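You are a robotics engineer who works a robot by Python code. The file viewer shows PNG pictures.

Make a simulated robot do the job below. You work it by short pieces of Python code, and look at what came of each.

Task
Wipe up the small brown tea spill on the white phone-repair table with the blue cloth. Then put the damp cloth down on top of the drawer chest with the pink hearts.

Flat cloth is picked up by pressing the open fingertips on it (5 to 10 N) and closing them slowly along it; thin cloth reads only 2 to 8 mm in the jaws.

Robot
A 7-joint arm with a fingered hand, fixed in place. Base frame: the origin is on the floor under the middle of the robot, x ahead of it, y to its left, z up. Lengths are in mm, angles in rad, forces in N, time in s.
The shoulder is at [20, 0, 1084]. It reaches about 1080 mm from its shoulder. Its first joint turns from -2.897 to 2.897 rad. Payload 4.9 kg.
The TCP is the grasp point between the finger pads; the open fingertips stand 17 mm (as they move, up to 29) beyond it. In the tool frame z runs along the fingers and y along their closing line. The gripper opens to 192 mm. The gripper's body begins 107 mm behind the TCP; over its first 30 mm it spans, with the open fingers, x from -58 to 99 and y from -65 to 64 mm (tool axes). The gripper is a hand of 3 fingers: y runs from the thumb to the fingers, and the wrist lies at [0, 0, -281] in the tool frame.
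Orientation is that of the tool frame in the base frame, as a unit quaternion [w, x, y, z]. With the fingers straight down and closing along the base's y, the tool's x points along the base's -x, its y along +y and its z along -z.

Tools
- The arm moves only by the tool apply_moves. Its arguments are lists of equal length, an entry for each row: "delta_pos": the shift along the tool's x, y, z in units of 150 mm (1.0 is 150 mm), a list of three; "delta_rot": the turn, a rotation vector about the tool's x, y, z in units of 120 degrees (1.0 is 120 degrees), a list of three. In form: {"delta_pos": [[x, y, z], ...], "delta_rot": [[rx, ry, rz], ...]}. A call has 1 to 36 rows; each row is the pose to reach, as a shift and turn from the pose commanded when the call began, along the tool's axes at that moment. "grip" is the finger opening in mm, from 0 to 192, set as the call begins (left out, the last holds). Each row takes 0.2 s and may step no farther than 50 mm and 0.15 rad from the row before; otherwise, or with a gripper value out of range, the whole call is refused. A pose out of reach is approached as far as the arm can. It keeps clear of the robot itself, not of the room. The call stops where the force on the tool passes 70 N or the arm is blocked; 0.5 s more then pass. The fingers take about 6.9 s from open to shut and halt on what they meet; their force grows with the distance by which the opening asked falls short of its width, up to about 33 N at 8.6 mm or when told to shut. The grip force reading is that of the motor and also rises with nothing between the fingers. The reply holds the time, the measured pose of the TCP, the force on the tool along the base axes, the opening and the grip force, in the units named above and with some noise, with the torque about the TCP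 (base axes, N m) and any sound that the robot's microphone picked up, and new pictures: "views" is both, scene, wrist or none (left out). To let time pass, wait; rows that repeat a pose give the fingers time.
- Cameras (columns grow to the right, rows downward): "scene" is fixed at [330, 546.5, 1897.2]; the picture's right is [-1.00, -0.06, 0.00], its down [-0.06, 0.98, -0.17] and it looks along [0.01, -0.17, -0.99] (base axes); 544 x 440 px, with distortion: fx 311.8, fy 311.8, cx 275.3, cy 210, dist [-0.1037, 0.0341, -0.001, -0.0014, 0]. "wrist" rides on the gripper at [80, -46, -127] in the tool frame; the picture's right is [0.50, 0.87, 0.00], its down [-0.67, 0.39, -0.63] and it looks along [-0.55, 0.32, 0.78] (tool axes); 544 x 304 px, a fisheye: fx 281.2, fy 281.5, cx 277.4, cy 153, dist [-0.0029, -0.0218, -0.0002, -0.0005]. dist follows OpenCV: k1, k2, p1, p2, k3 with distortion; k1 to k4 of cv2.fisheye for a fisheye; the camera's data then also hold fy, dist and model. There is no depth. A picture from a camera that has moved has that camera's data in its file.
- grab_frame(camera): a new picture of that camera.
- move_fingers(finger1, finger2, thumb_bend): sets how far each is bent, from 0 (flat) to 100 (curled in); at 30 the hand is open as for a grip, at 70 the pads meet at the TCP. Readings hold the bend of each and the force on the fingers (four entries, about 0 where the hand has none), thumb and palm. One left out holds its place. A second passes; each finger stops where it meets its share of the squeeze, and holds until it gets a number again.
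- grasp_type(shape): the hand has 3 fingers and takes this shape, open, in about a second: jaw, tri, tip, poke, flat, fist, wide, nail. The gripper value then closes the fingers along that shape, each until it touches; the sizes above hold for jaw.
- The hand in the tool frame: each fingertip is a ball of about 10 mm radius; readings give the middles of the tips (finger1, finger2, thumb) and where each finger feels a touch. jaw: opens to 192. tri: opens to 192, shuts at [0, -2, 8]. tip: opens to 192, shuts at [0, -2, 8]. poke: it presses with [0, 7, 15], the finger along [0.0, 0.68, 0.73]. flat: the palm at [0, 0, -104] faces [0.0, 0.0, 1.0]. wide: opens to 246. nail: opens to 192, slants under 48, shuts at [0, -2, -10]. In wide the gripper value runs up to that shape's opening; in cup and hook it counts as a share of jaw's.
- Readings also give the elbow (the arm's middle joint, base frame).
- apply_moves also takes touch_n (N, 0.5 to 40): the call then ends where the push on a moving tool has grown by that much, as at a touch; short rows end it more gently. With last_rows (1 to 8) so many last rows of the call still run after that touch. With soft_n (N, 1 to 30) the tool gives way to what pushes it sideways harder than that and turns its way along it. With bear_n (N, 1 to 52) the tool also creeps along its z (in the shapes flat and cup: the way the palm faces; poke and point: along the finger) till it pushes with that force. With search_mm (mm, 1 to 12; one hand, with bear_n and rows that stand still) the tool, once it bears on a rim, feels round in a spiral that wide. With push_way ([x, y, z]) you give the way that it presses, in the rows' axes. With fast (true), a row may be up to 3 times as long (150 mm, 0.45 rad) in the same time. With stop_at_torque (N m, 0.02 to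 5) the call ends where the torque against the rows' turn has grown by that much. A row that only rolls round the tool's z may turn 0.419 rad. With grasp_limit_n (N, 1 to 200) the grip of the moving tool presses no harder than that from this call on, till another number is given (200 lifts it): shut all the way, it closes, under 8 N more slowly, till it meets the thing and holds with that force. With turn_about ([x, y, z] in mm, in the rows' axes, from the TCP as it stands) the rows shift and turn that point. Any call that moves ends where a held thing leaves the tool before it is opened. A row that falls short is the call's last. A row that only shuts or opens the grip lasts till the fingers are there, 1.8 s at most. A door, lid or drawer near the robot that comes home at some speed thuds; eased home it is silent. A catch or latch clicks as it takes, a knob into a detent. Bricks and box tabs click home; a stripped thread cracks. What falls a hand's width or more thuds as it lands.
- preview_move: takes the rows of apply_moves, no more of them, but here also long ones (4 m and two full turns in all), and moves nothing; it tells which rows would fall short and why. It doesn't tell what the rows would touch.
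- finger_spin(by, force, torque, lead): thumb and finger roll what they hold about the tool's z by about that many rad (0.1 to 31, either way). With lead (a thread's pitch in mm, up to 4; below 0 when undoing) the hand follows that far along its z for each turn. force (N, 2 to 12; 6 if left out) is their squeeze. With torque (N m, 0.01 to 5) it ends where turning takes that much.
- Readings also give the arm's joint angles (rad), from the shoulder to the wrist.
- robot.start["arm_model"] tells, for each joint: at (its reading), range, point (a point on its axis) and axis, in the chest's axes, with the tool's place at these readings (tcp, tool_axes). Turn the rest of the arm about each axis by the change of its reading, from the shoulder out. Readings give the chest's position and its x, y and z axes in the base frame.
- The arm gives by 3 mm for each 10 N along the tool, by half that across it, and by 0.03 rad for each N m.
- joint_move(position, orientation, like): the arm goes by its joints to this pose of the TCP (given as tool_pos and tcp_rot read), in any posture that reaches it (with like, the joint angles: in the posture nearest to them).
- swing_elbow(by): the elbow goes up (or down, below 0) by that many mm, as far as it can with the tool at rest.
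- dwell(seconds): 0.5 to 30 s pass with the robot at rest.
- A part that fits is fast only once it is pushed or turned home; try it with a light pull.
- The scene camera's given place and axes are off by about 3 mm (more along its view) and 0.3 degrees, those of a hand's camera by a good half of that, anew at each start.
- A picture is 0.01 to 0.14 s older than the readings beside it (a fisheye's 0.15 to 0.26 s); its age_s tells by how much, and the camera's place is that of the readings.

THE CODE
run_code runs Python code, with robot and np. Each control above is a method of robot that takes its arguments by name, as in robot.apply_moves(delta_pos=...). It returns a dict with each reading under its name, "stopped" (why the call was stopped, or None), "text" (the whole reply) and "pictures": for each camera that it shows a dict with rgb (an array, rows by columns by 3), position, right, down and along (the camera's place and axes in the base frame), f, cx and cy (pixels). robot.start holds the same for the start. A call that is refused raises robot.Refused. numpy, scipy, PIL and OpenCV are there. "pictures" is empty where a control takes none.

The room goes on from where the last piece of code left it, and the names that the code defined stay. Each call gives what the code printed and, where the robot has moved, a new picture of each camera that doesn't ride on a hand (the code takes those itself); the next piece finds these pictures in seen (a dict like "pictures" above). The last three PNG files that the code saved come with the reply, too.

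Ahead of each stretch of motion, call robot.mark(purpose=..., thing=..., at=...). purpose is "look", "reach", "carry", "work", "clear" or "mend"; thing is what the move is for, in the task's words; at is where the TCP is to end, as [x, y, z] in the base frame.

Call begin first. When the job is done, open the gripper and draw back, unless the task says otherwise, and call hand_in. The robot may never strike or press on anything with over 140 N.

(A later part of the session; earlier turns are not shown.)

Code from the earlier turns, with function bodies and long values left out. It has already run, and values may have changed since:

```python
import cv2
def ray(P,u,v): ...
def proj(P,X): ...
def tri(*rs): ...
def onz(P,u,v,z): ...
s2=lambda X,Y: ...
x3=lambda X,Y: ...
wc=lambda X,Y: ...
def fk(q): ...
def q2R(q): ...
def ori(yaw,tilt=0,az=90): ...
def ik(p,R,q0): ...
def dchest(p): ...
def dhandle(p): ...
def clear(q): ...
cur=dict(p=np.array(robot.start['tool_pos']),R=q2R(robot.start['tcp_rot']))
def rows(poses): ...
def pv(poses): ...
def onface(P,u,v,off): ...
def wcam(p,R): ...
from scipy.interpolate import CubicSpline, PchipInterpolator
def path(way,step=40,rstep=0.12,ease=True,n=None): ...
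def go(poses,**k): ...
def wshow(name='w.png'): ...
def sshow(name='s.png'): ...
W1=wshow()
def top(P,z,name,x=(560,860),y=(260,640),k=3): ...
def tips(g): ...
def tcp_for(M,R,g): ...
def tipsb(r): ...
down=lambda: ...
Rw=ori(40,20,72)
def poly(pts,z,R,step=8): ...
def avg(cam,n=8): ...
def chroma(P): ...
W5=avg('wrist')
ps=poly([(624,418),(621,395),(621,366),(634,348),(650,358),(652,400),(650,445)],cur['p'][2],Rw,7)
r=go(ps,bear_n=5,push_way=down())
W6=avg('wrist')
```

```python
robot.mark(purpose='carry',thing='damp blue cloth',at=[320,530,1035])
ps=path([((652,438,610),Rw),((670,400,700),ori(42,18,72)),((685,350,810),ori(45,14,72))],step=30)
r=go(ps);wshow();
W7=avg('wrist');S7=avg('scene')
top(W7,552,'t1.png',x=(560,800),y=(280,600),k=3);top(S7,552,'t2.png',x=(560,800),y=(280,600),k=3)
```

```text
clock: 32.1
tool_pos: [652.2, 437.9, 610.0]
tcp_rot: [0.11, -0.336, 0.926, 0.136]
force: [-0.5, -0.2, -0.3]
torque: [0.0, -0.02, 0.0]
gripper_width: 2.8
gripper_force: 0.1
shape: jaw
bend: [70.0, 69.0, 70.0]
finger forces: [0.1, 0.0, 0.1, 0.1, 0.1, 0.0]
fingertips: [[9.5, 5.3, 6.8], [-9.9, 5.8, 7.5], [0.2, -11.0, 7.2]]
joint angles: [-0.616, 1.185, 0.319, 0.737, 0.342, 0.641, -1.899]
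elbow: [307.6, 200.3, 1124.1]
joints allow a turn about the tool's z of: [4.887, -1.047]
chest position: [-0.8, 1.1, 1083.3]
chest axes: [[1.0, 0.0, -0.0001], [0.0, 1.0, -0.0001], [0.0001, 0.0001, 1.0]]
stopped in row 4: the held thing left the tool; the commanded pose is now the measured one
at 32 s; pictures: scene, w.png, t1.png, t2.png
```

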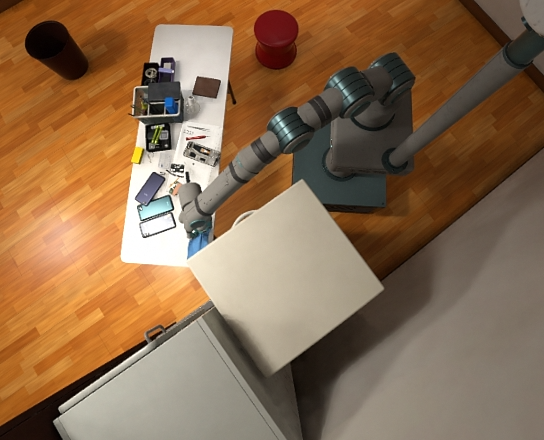

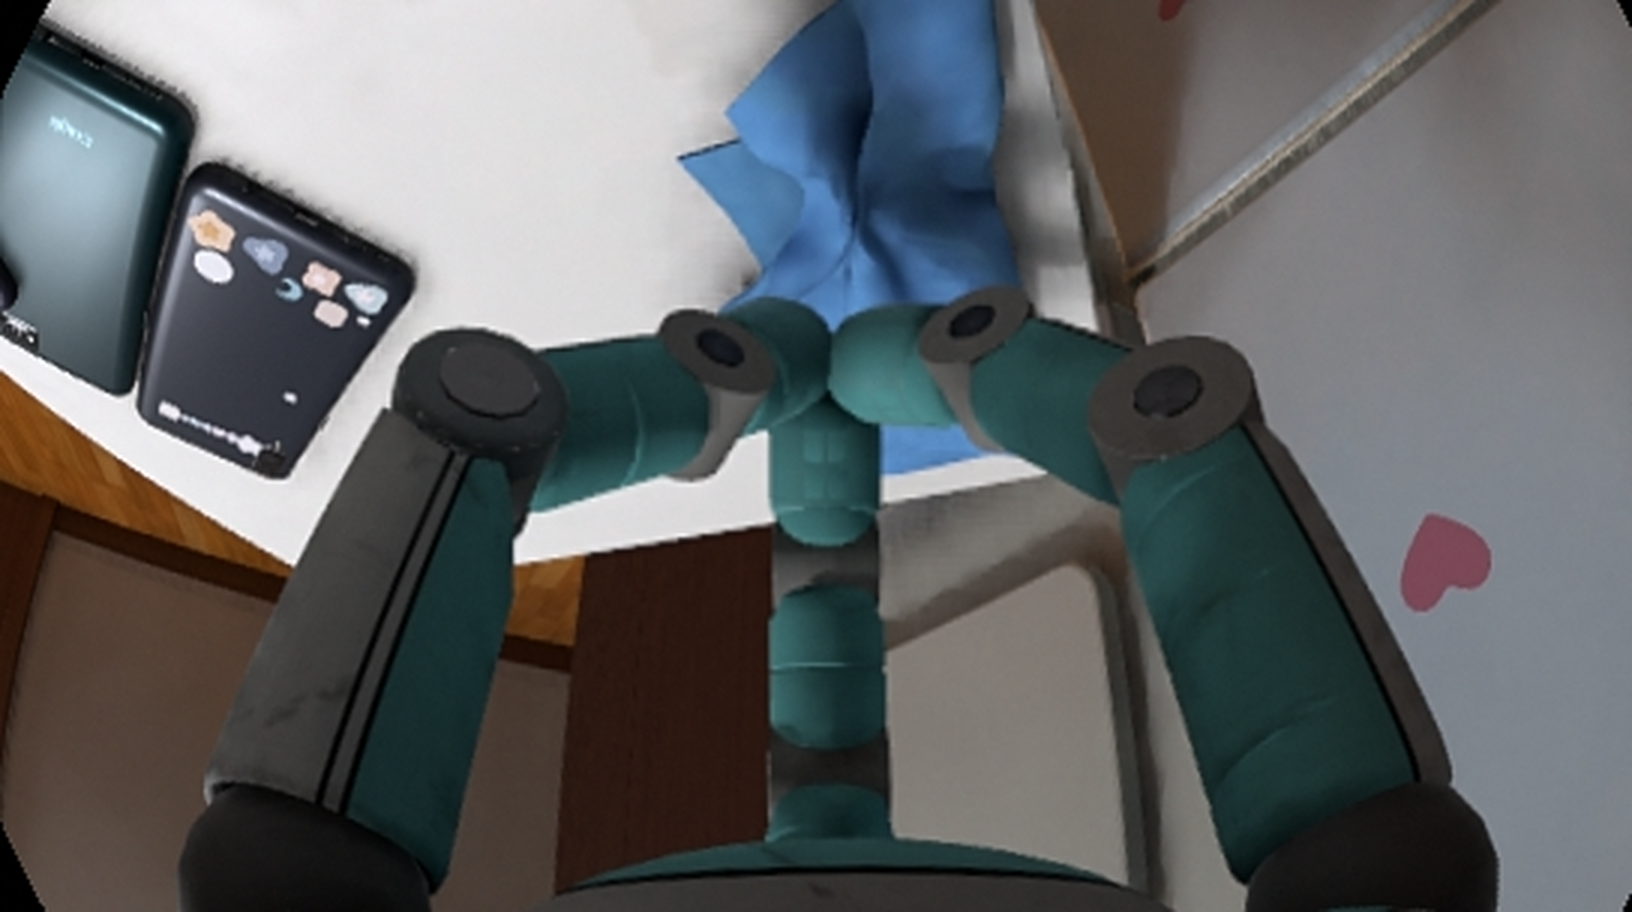

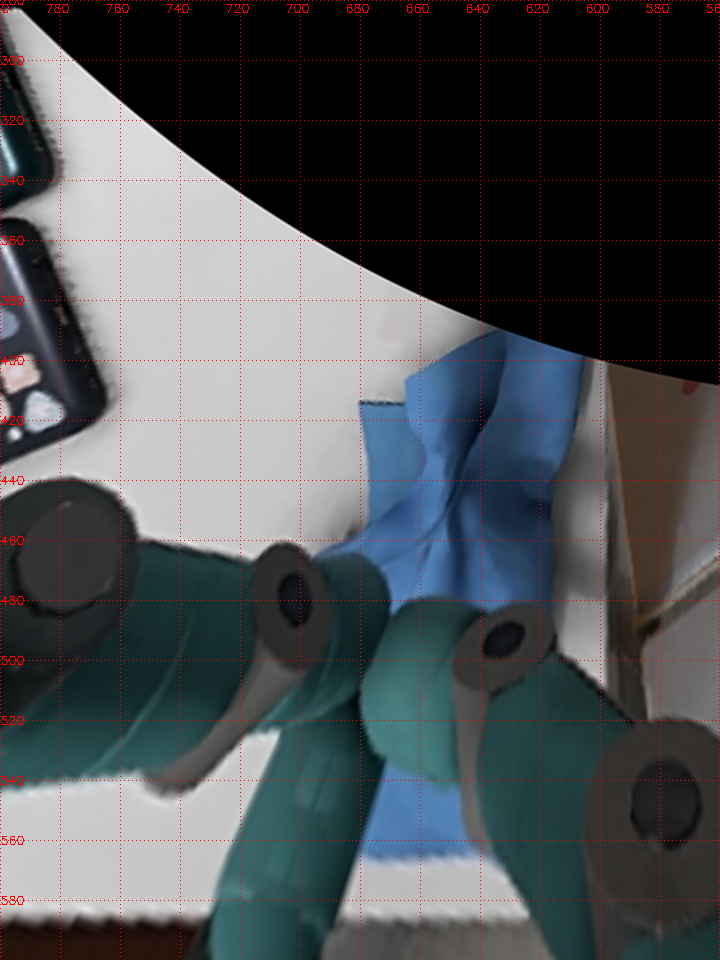

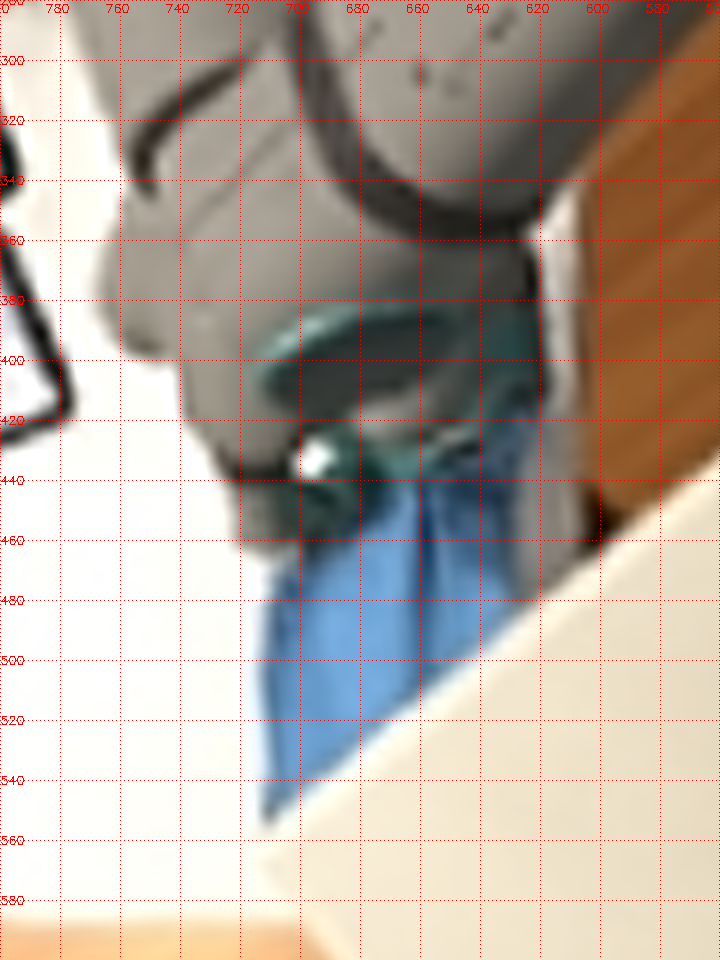

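```python
robot.mark(purpose='mend',thing='blue cloth',at=[658,352,572])
cur['R']=Rw
ps=[(np.array([652,440,600.]),Rw),(np.array([651,444,588.]),Rw),(np.array([650,446,579.]),Rw),(np.array([650,446,575.]),Rw),(np.array([650,446,573.]),Rw)]
r=go(ps);print(tipsb(r))
z=cur['p'][2]
ps=[(cur['p'].copy(),Rw)]*2+path([((656,400,z),ori(40,14,78)),((658,352,z),ori(40,6,85))],step=8,rstep=.03)
qq=np.array(r['joint angles'])
for p,R in ps[::4]:
    qq,e=ik(p,R,qq);print(p.round(),np.min(clear(qq)[0],0))
r=go(ps,bear_n=4,push_way=down());print(tipsb(r));W8=wshow();S8=sshow()
```

```text
clock: 33.6
tool_pos: [650.6, 445.4, 575.4]
tcp_rot: [0.109, -0.335, 0.926, 0.135]
force: [-0.7, 0.1, 0.7]
torque: [0.02, 0.02, -0.03]
gripper_width: 0.1
gripper_force: 33.5
shape: jaw
bend: [70.0, 70.0, 70.0]
finger forces: [0.0, 0.0, 0.1, 0.0, 0.0, 0.0]
fingertips: [[6.3, 5.0, 8.2], [-6.9, 4.2, 7.4], [0.0, -7.4, 7.9]]
joint angles: [-0.627, 1.297, 0.293, 0.654, 0.339, 0.634, -1.888]
elbow: [308.8, 209.5, 1090.9]
joints allow a turn about the tool's z of: [4.887, -1.047]
chest position: [-0.8, 1.1, 1083.3]
chest axes: [[1.0, 0.0, -0.0001], [0.0, 1.0, -0.0001], [0.0001, 0.0001, 1.0]]
[[643.5 448.  566.7]
 [653.9 455.  571.2]
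 [656.3 442.5 566.7]]
[650. 446. 573.] [104  73]
[652. 436. 573.] [109  79]
[655. 411. 573.] [120  94]
[657. 380. 573.] [128 105]
[658. 358. 573.] [132 111]
clock: 37.8
tool_pos: [658.7, 352.6, 571.4]
tcp_rot: [0.027, -0.339, 0.939, 0.048]
force: [-0.2, 0.9, 2.7]
torque: [0.04, 0.01, 0.0]
gripper_width: 0.1
gripper_force: 32.5
shape: jaw
bend: [70.0, 70.0, 70.0]
finger forces: [0.0, 0.0, 0.1, 0.0, 0.0, 0.1]
fingertips: [[6.3, 5.0, 8.2], [-6.9, 4.2, 7.4], [0.0, -7.4, 7.9]]
joint angles: [-0.565, 1.325, 0.255, 0.654, 0.11, 0.836, -1.768]
elbow: [319.3, 193.8, 1085.3]
joints allow a turn about the tool's z of: [4.712, -1.222]
chest position: [-0.8, 1.1, 1083.3]
chest axes: [[1.0, 0.0, 0.0], [0.0, 1.0, -0.0001], [0.0, 0.0001, 1.0]]
[[650.8 353.3 563.1]
 [661.5 361.  564.9]
 [663.6 347.8 563. ]]
at 38 s; pictures: scene, w.png, s.png
```

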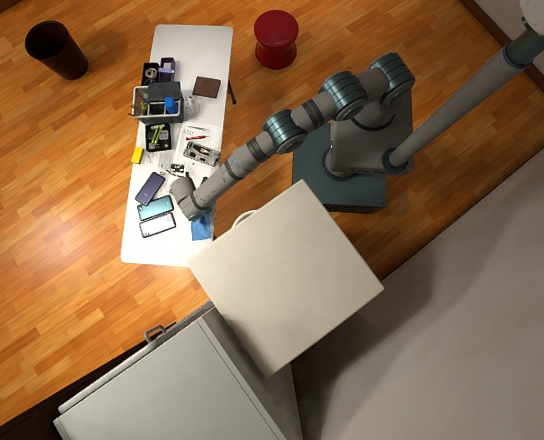

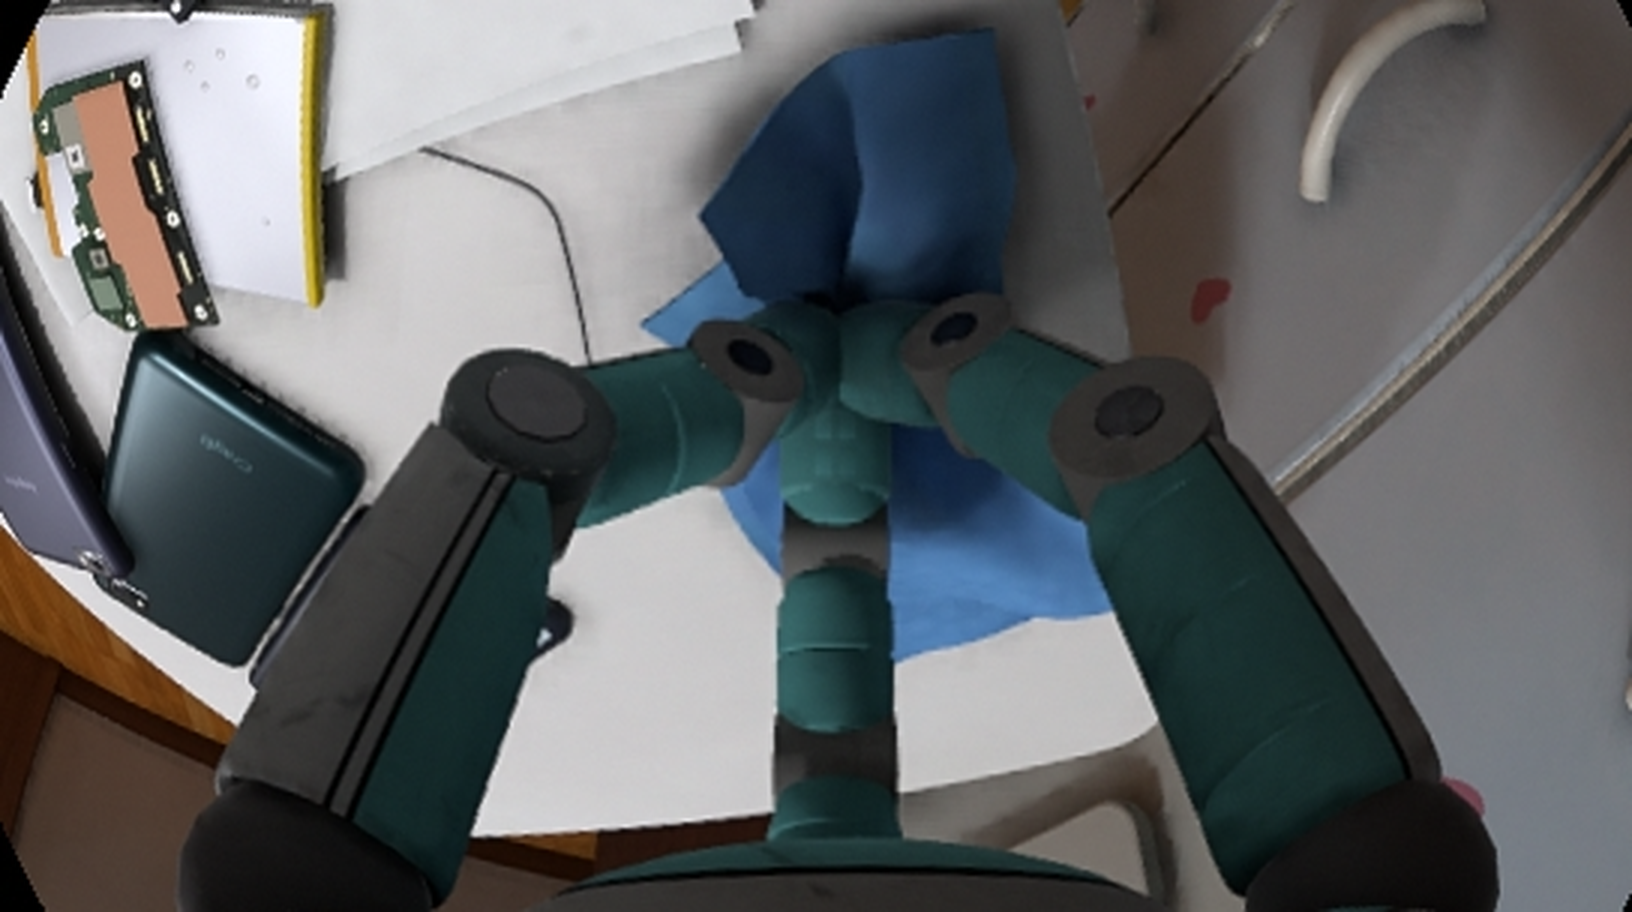

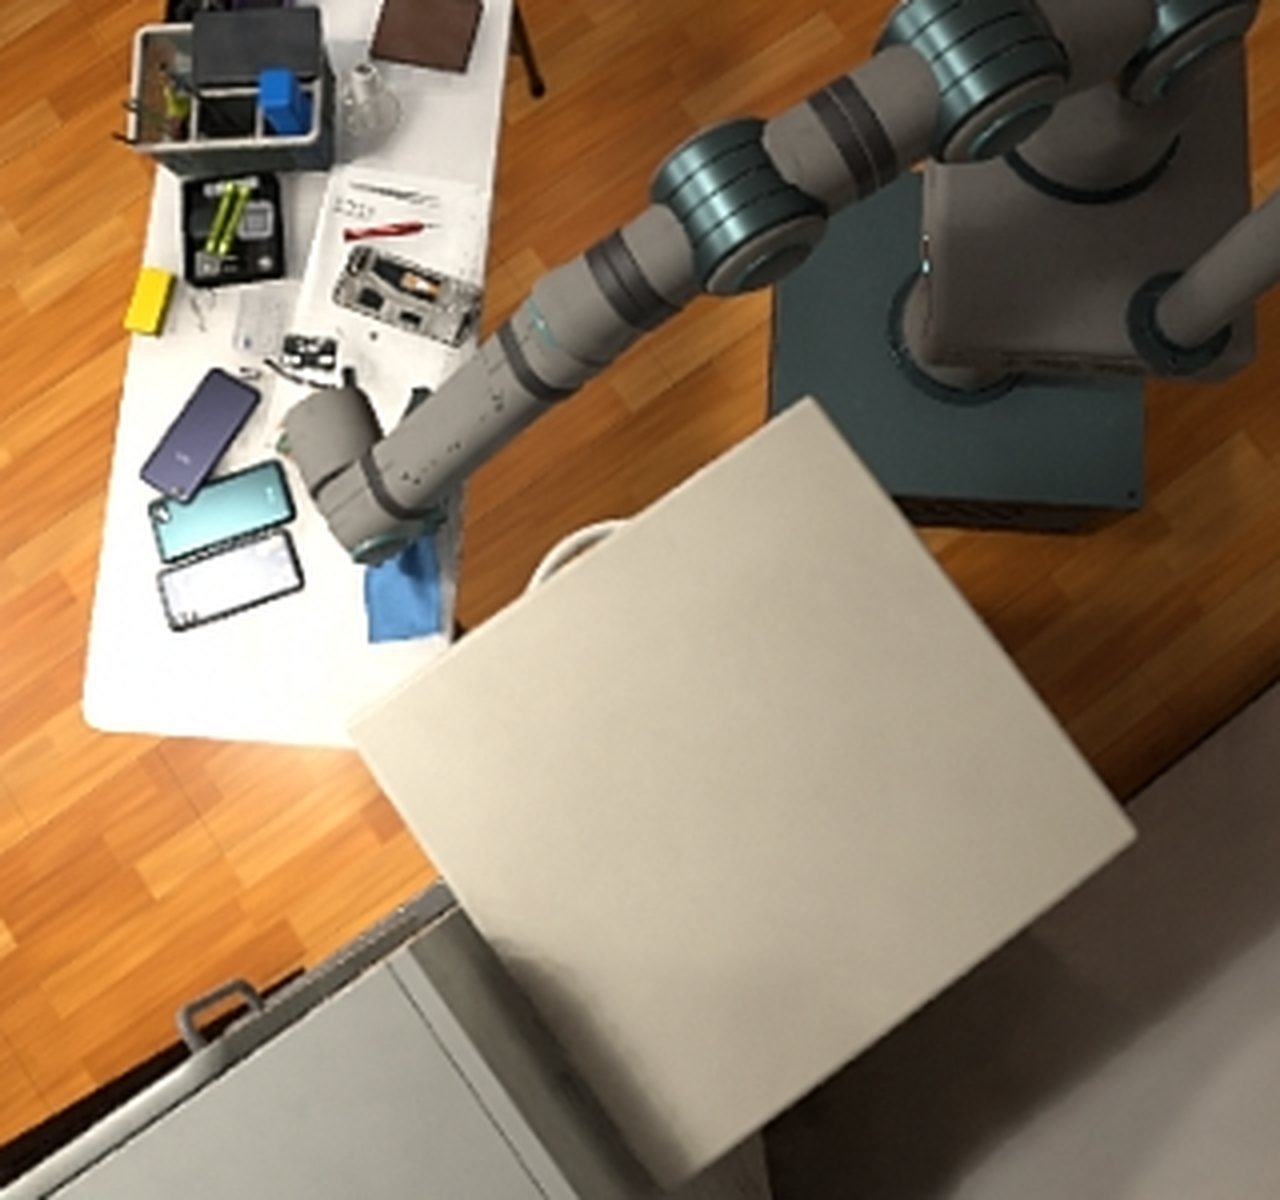

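```python
Rv=ori(88,1,90)
robot.mark(purpose='mend',thing='blue cloth',at=[648,378,572])
ps=path([((657,356,598),ori(46,5,85)),((648,376,604),Rv)],step=14,rstep=.11)
print(robot.preview_move(**rows(ps+[(np.array([648,380,565.]),Rv)]))['text'])
q,e=ik(np.array([646,380,570.]),Rv,np.array(r['joint angles']));print(q.round(2),clear(q))
r=go(ps,grip=76);print(tipsb(r));S8=sshow();W8=wshow()
top(W8,556,'t1.png',x=(560,780),y=(270,500),k=4)
```

```text
every row is in reach
fingertips at the last pose, as now bent (base frame): [[643.0, 373.0, 557.0], [644.0, 386.0, 557.0], [655.0, 379.0, 557.0]]
[-0.63  1.44  0.18  0.55  0.02  0.96 -2.48] ([(239, 408), (107, 240), (99, 138), (100, 69), (112, 109), (179, 160), (178, 180)], array([606., 430., 852.]))
clock: 40.6
tool_pos: [647.8, 375.0, 604.7]
tcp_rot: [0.008, -0.692, 0.721, 0.006]
force: [0.9, 0.2, -0.1]
torque: [0.01, -0.02, -0.02]
gripper_width: 75.3
gripper_force: 0.1
shape: jaw
bend: [54.0, 54.0, 54.0]
finger forces: [0.1, 0.0, 0.1, 0.1, 0.0, 0.1]
fingertips: [[40.4, 24.4, 6.9], [-42.2, 23.9, 8.0], [0.0, -48.3, 8.0]]
joint angles: [-0.627, 1.314, 0.227, 0.639, 0.017, 0.946, -2.485]
elbow: [310.2, 208.8, 1096.6]
joints allow a turn about the tool's z of: [5.411, -0.524]
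chest position: [-0.8, 1.1, 1083.3]
chest axes: [[1.0, 0.0, -0.0001], [0.0, 1.0, -0.0001], [0.0001, 0.0001, 1.0]]
[[621.8 335.8 596.9]
 [625.7 418.3 597.5]
 [696.1 373.2 596.8]]
at 41 s; pictures: scene, s.png, w.png, t1.png
```

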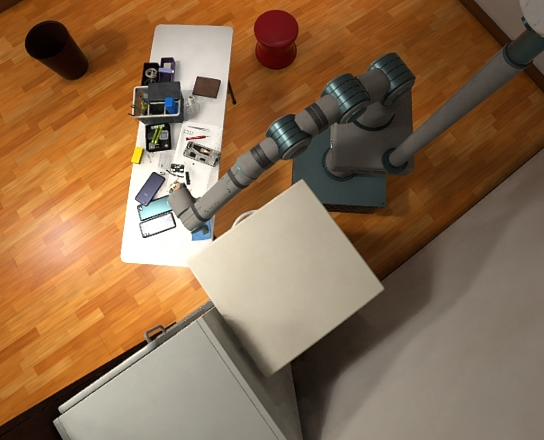

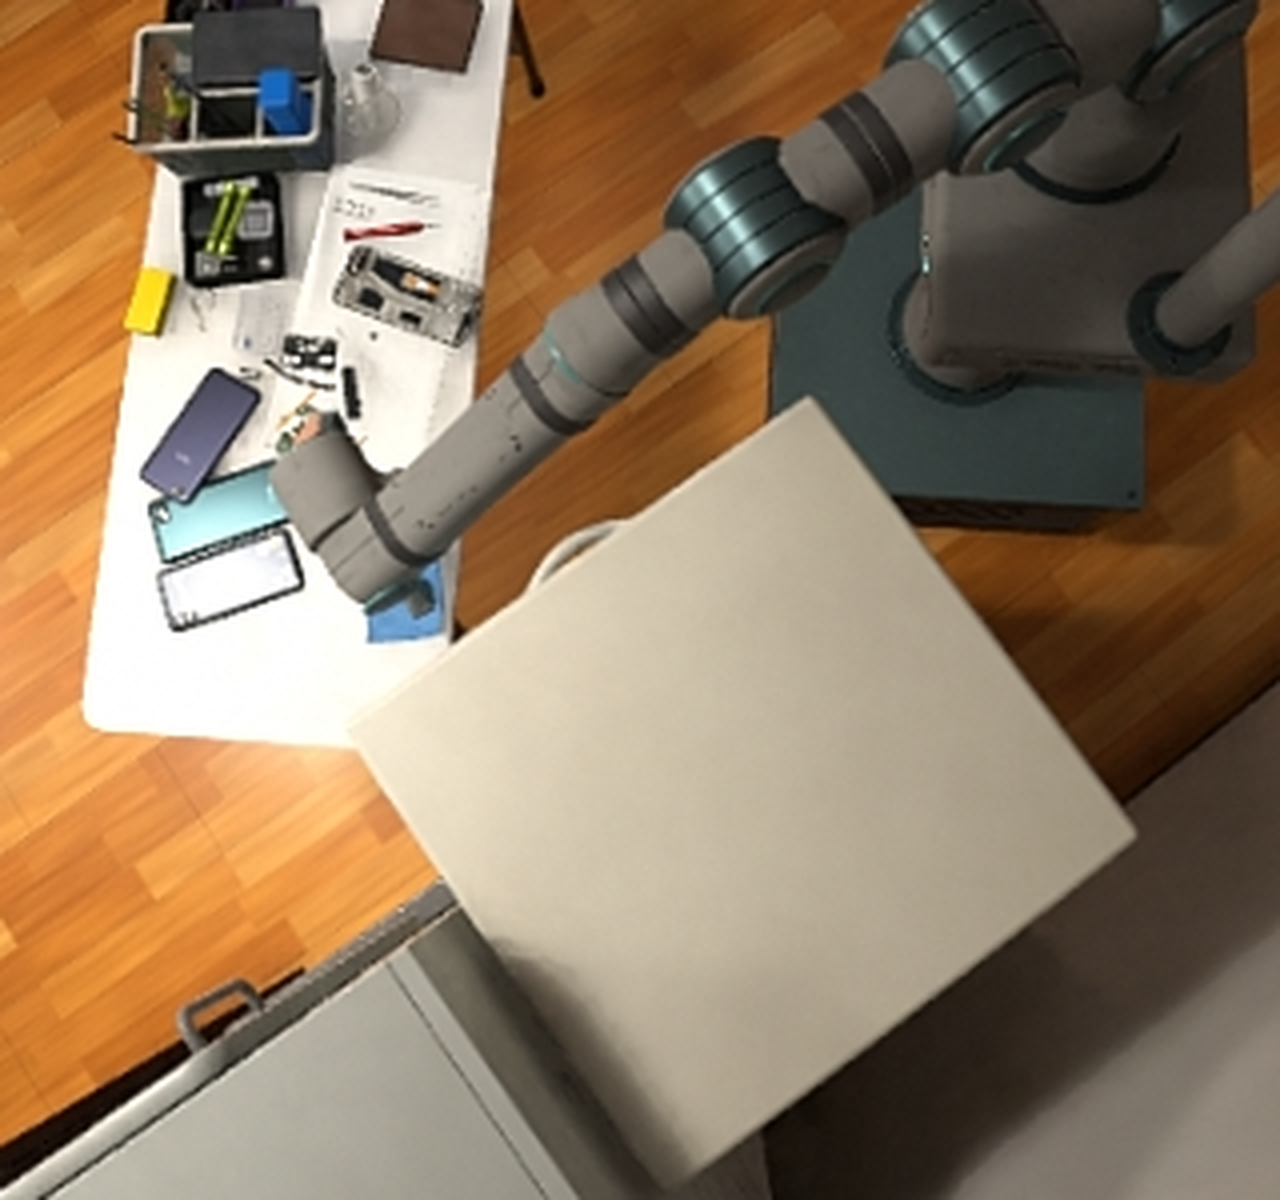

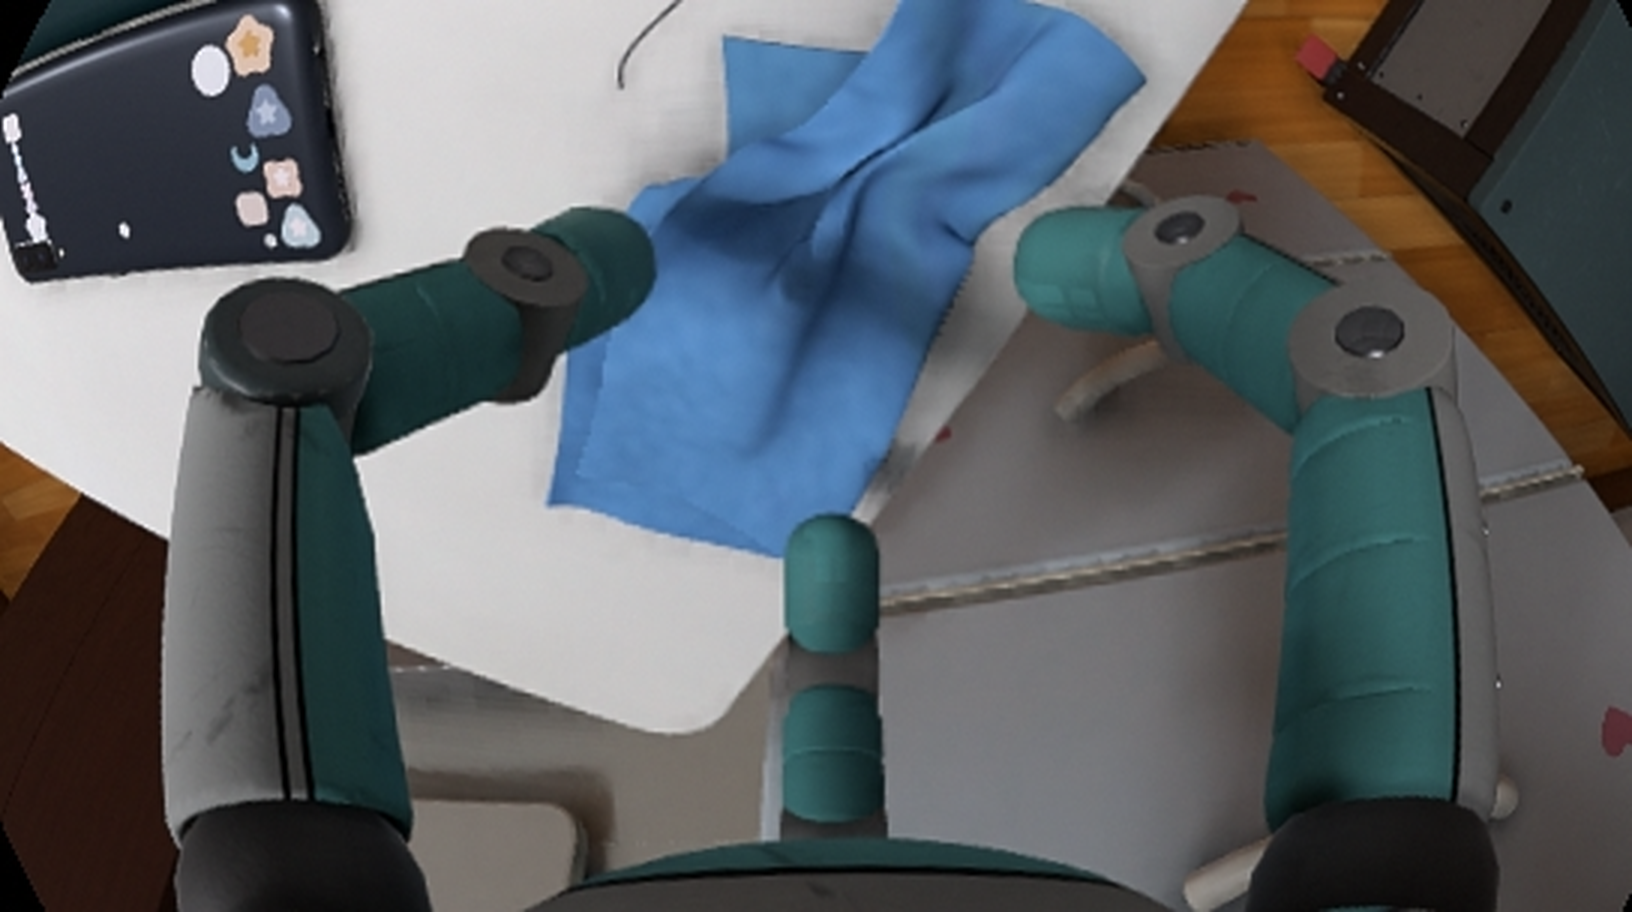

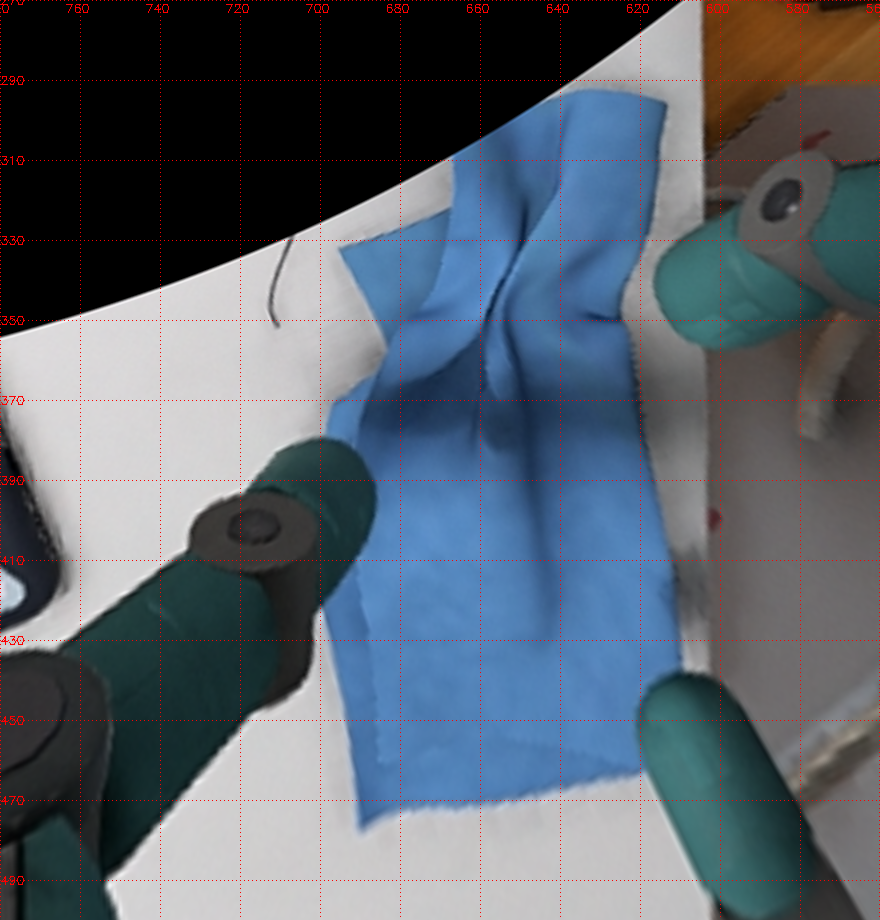

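```python
Rv=ori(96,0.5,90)
ps=path([((645,380,585),Rv),((645,380,572),Rv)],step=7,rstep=.06)
r=go(ps,grip=68);print(tipsb(r))
r=go([(cur['p'],Rv)]*3,bear_n=7,push_way=down());print(tipsb(r));wshow('w0.png')
r=go([(cur['p'],Rv)]*7,grip=44,grasp_limit_n=7,bear_n=7,push_way=down());print(tipsb(r));W9=wshow()
```

```text
clock: 42.5
tool_pos: [645.5, 378.9, 571.2]
tcp_rot: [-0.004, 0.742, -0.67, -0.003]
force: [-0.6, -0.5, 0.9]
torque: [0.02, -0.02, -0.01]
gripper_width: 67.2
gripper_force: 0.1
shape: jaw
bend: [56.0, 56.0, 56.0]
finger forces: [0.0, 0.1, 0.0, 0.0, 0.0, 0.1]
fingertips: [[38.6, 21.7, 7.5], [-36.8, 21.9, 8.0], [-0.1, -43.3, 7.7]]
joint angles: [-0.635, 1.431, 0.188, 0.557, 0.01, 0.96, -2.611]
elbow: [310.5, 212.1, 1059.5]
joints allow a turn about the tool's z of: [5.585, -0.349]
chest position: [-0.8, 1.1, 1083.3]
chest axes: [[1.0, 0.0, -0.0001], [0.0, 1.0, -0.0001], [0.0001, 0.0001, 1.0]]
[[627.8 338.4 563.3]
 [620.  413.4 563.5]
 [688.6 383.5 563.6]]
clock: 43.3
tool_pos: [646.3, 379.0, 570.5]
tcp_rot: [-0.002, 0.741, -0.672, -0.002]
force: [-2.6, -1.4, 8.4]
mean force: [-0.8, -0.56, 4.71]
torque: [-0.22, 0.06, -0.01]
gripper_width: 67.7
gripper_force: 0.1
shape: jaw
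bend: [56.0, 56.0, 56.0]
finger forces: [0.0, 0.0, 0.0, 0.0, 0.1, 0.0]
fingertips: [[37.5, 22.8, 8.0], [-36.8, 21.9, 8.0], [-0.2, -43.3, 8.2]]
joint angles: [-0.635, 1.449, 0.176, 0.541, 0.005, 0.969, -2.608]
elbow: [304.3, 210.4, 1055.9]
joints allow a turn about the tool's z of: [5.585, -0.349]
chest position: [-0.9, 1.0, 1083.3]
chest axes: [[1.0, 0.0, 0.0001], [0.0, 1.0, 0.0], [-0.0001, 0.0, 1.0]]
[[627.3 339.5 562.3]
 [620.9 413.5 562.7]
 [689.4 383.5 562.3]]
clock: 45.6
tool_pos: [647.5, 379.1, 568.1]
tcp_rot: [-0.006, 0.741, -0.671, 0.0]
force: [0.0, -0.7, 9.4]
mean force: [0.39, -0.14, 5.9]
torque: [0.0, -0.02, -0.01]
gripper_width: 39.5
gripper_force: 0.5
shape: jaw
bend: [64.0, 64.0, 62.0]
finger forces: [0.0, 0.0, 0.1, 0.1, 0.1, 0.0]
fingertips: [[21.6, 13.0, 4.3], [-22.8, 13.5, 5.5], [-0.2, -24.9, 5.8]]
joint angles: [-0.637, 1.45, 0.18, 0.543, 0.003, 0.956, -2.606]
elbow: [308.6, 211.8, 1056.6]
joints allow a turn about the tool's z of: [5.585, -0.349]
chest position: [-0.9, 1.0, 1083.3]
chest axes: [[1.0, 0.0, 0.0001], [0.0, 1.0, 0.0], [-0.0001, 0.0, 1.0]]
[[636.7 356.4 563.5]
 [631.9 400.5 562.7]
 [672.3 381.8 562.5]]
at 46 s; pictures: scene, w0.png, w.png
```

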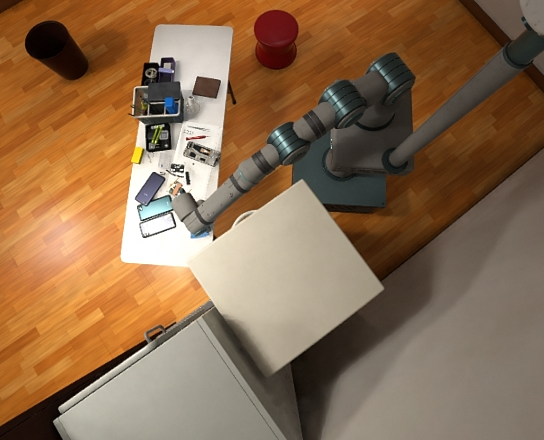

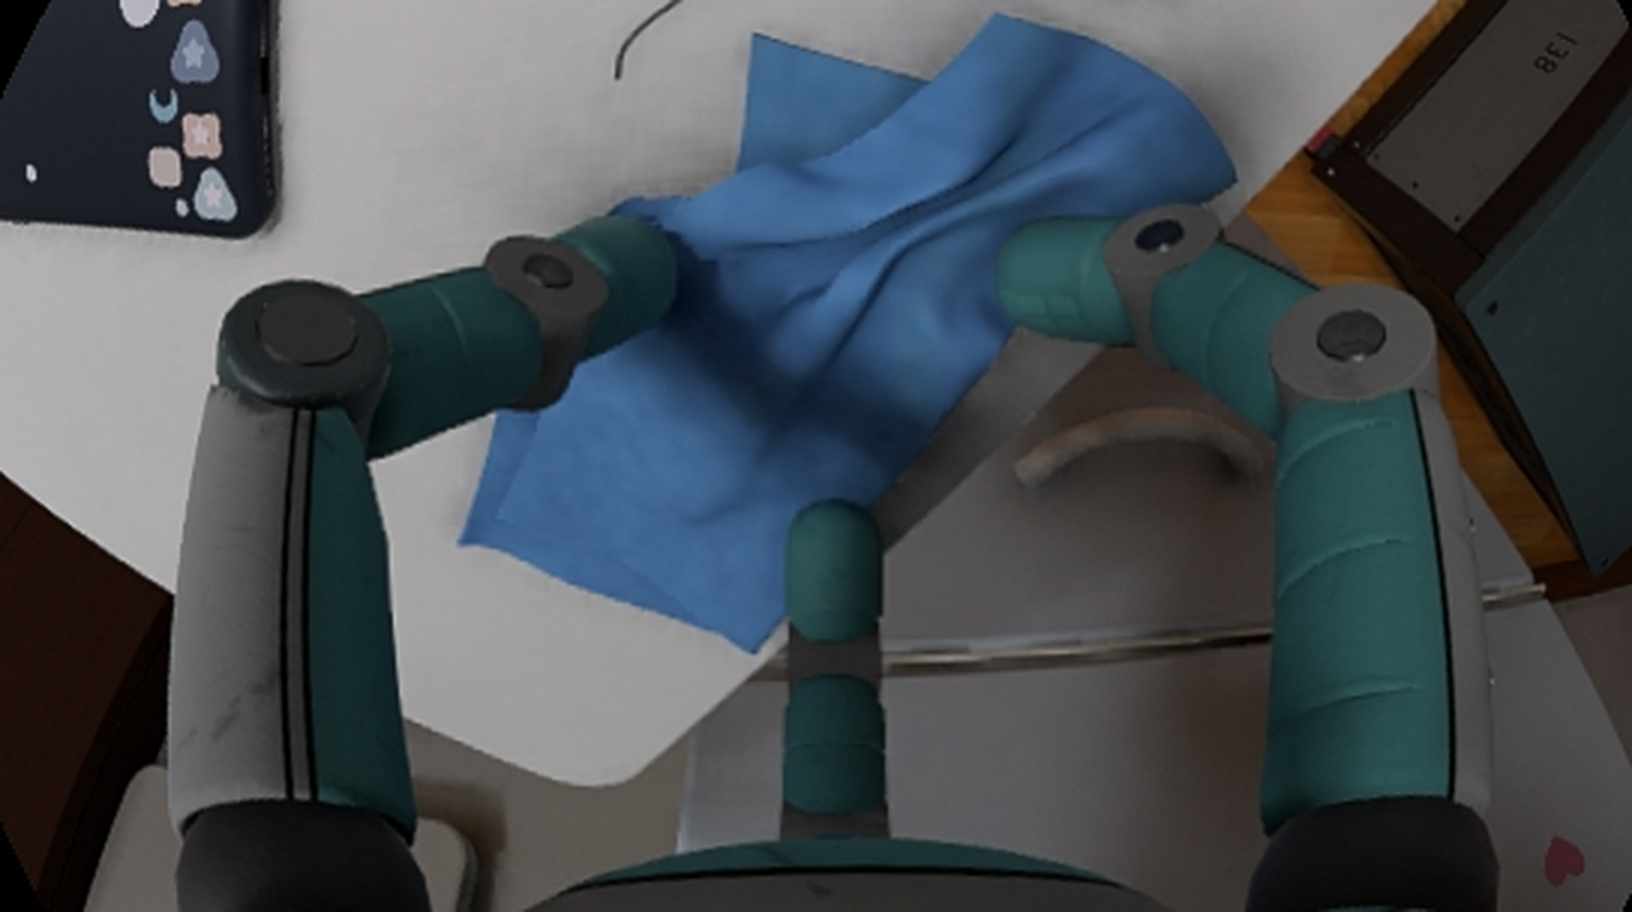

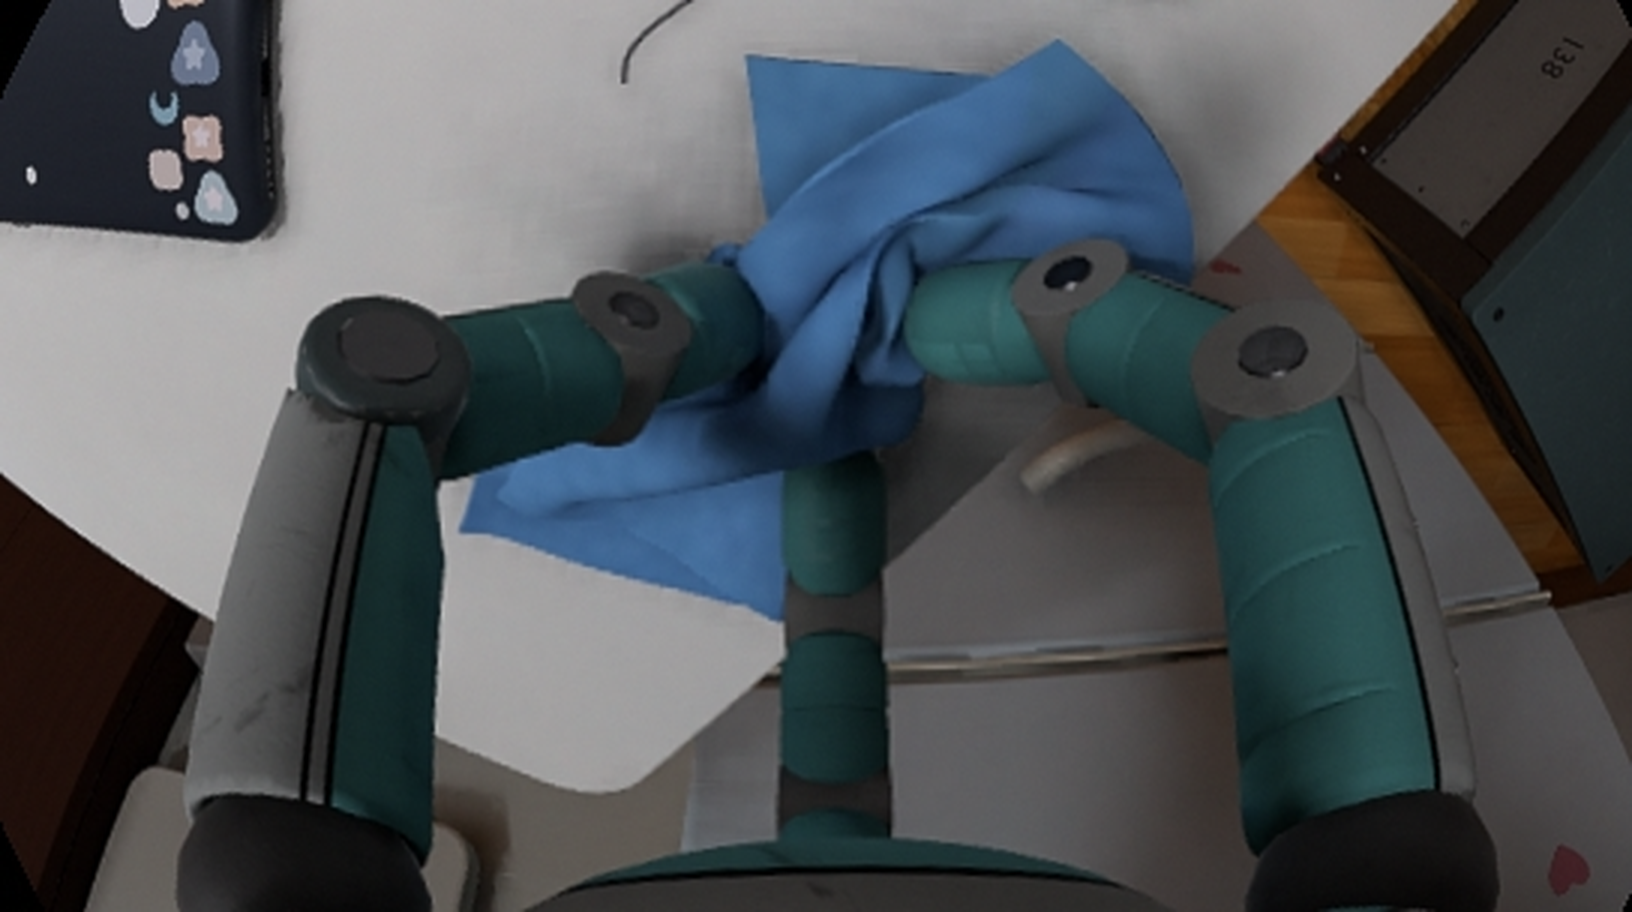

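```python
r=go([(cur['p'],Rv)]*11,grip=0,grasp_limit_n=7.5,bear_n=6,push_way=down());print(tipsb(r));W9=wshow()
```

```text
clock: 48.0
tool_pos: [646.4, 380.0, 564.6]
tcp_rot: [-0.006, 0.741, -0.671, 0.0]
force: [0.1, -0.9, 6.1]
mean force: [0.59, -0.06, 5.24]
torque: [-0.01, -0.07, 0.0]
gripper_width: 29.8
gripper_force: 7.5
shape: jaw
bend: [68.0, 69.0, 64.0]
finger forces: [0.1, 0.0, 0.0, 0.1, 0.1, 0.0]
fingertips: [[14.8, 8.5, 3.4], [-13.2, 7.8, 4.0], [-0.1, -18.0, 3.9]]
joint angles: [-0.637, 1.452, 0.18, 0.543, 0.002, 0.955, -2.606]
elbow: [306.8, 212.3, 1051.8]
joints allow a turn about the tool's z of: [5.585, -0.349]
chest position: [-0.9, 1.1, 1083.3]
chest axes: [[1.0, 0.0, 0.0], [0.0, 1.0, 0.0], [0.0, 0.0, 1.0]]
[[639.4 364.5 561. ]
 [637.4 392.4 560.6]
 [664.3 381.9 560.9]]
at 48 s; pictures: scene, w.png
```

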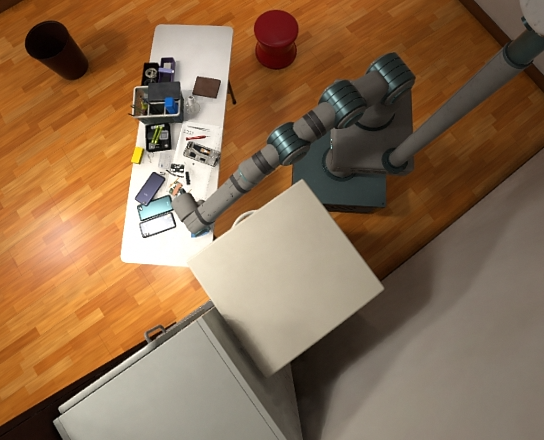

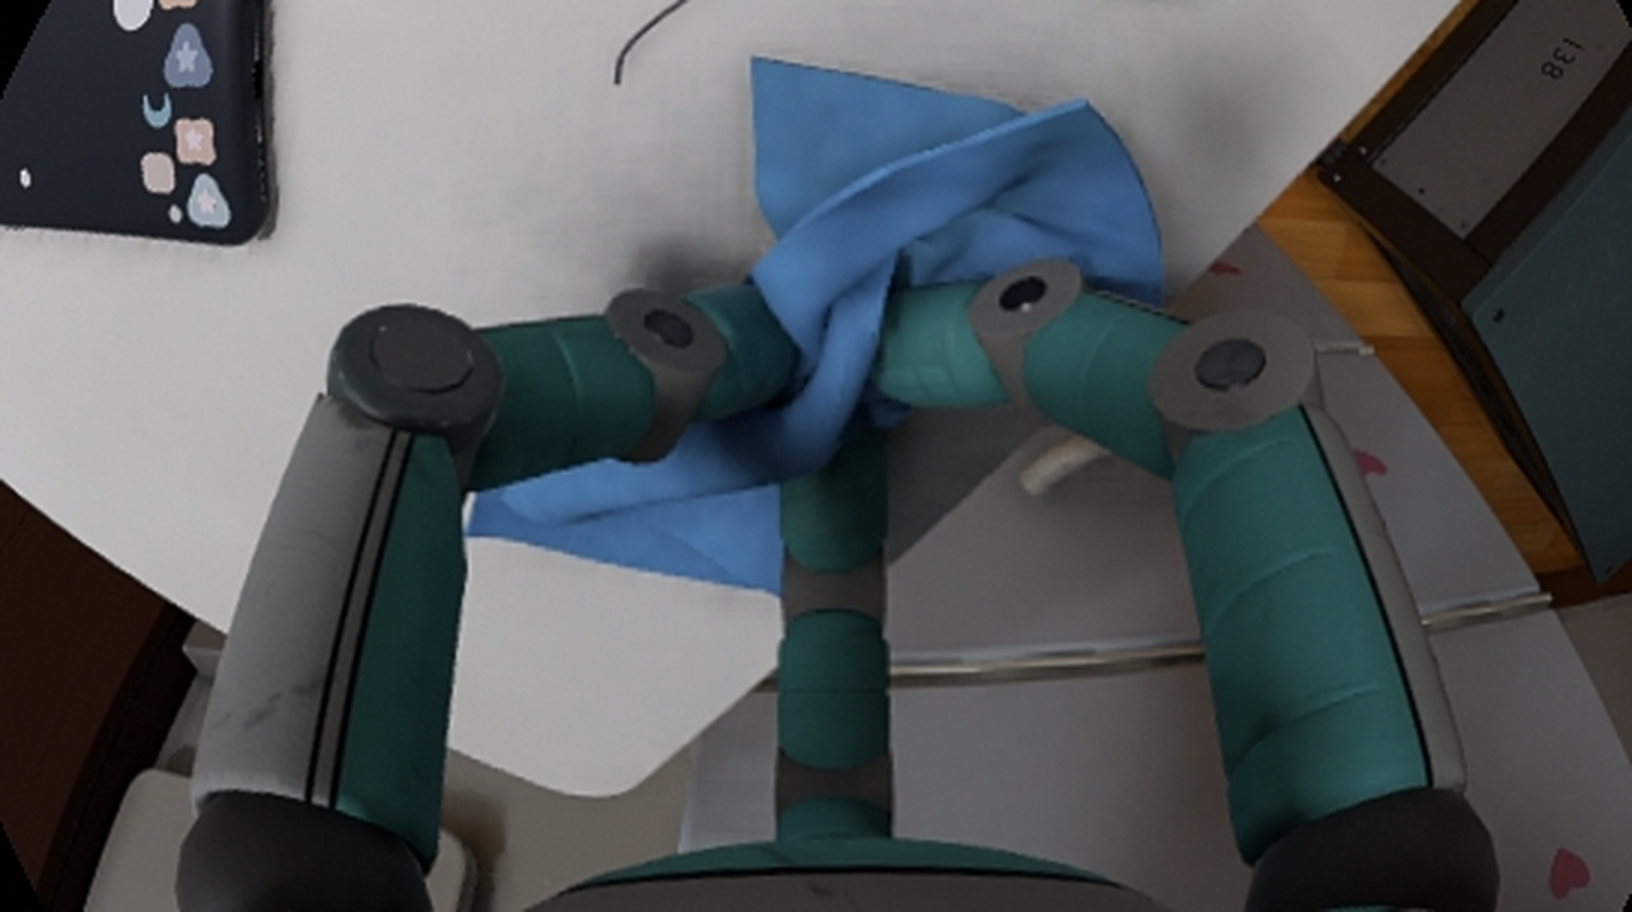

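```python
robot.mark(purpose='carry',thing='damp blue cloth',at=[320,530,1035])
p0=cur['p'].copy()
ps=[(p0+[0,0,d],Rv) for d in (0,0,2,6,13,22)]
keep=dict(cur);cur['p']=p0+[0,0,22]
ps+=path([((660,372,680),ori(94,1,90)),((690,365,820),ori(90,3,90))],step=30);cur.update(keep)
r=go(ps,grasp_limit_n=15);wshow()
W7=avg('wrist');S7=avg('scene')
top(W7,552,'t1.png',x=(560,800),y=(260,600),k=3);top(S7,552,'t2.png',x=(560,800),y=(260,600),k=3)
```

```text
clock: 52.2
tool_pos: [686.9, 364.3, 817.3]
tcp_rot: [-0.019, 0.707, -0.707, -0.014]
force: [-0.7, -1.1, 0.5]
torque: [-0.03, 0.0, 0.03]
gripper_width: 21.2
gripper_force: 15.0
shape: jaw
bend: [70.0, 71.0, 66.0]
finger forces: [0.0, 0.1, 0.1, 0.1, 0.0, 0.1]
fingertips: [[12.1, 6.9, 4.6], [-9.5, 6.0, 3.1], [0.1, -14.0, 4.4]]
joint angles: [-0.576, 1.047, 0.152, 0.709, 0.038, 1.204, -2.58]
elbow: [305.4, 185.7, 1202.9]
joints allow a turn about the tool's z of: [5.585, -0.349]
chest position: [-0.8, 1.1, 1083.3]
chest axes: [[1.0, 0.0, -0.0001], [0.0, 1.0, -0.0001], [0.0001, 0.0001, 1.0]]
at 53 s; pictures: scene, w.png, t1.png, t2.png
```

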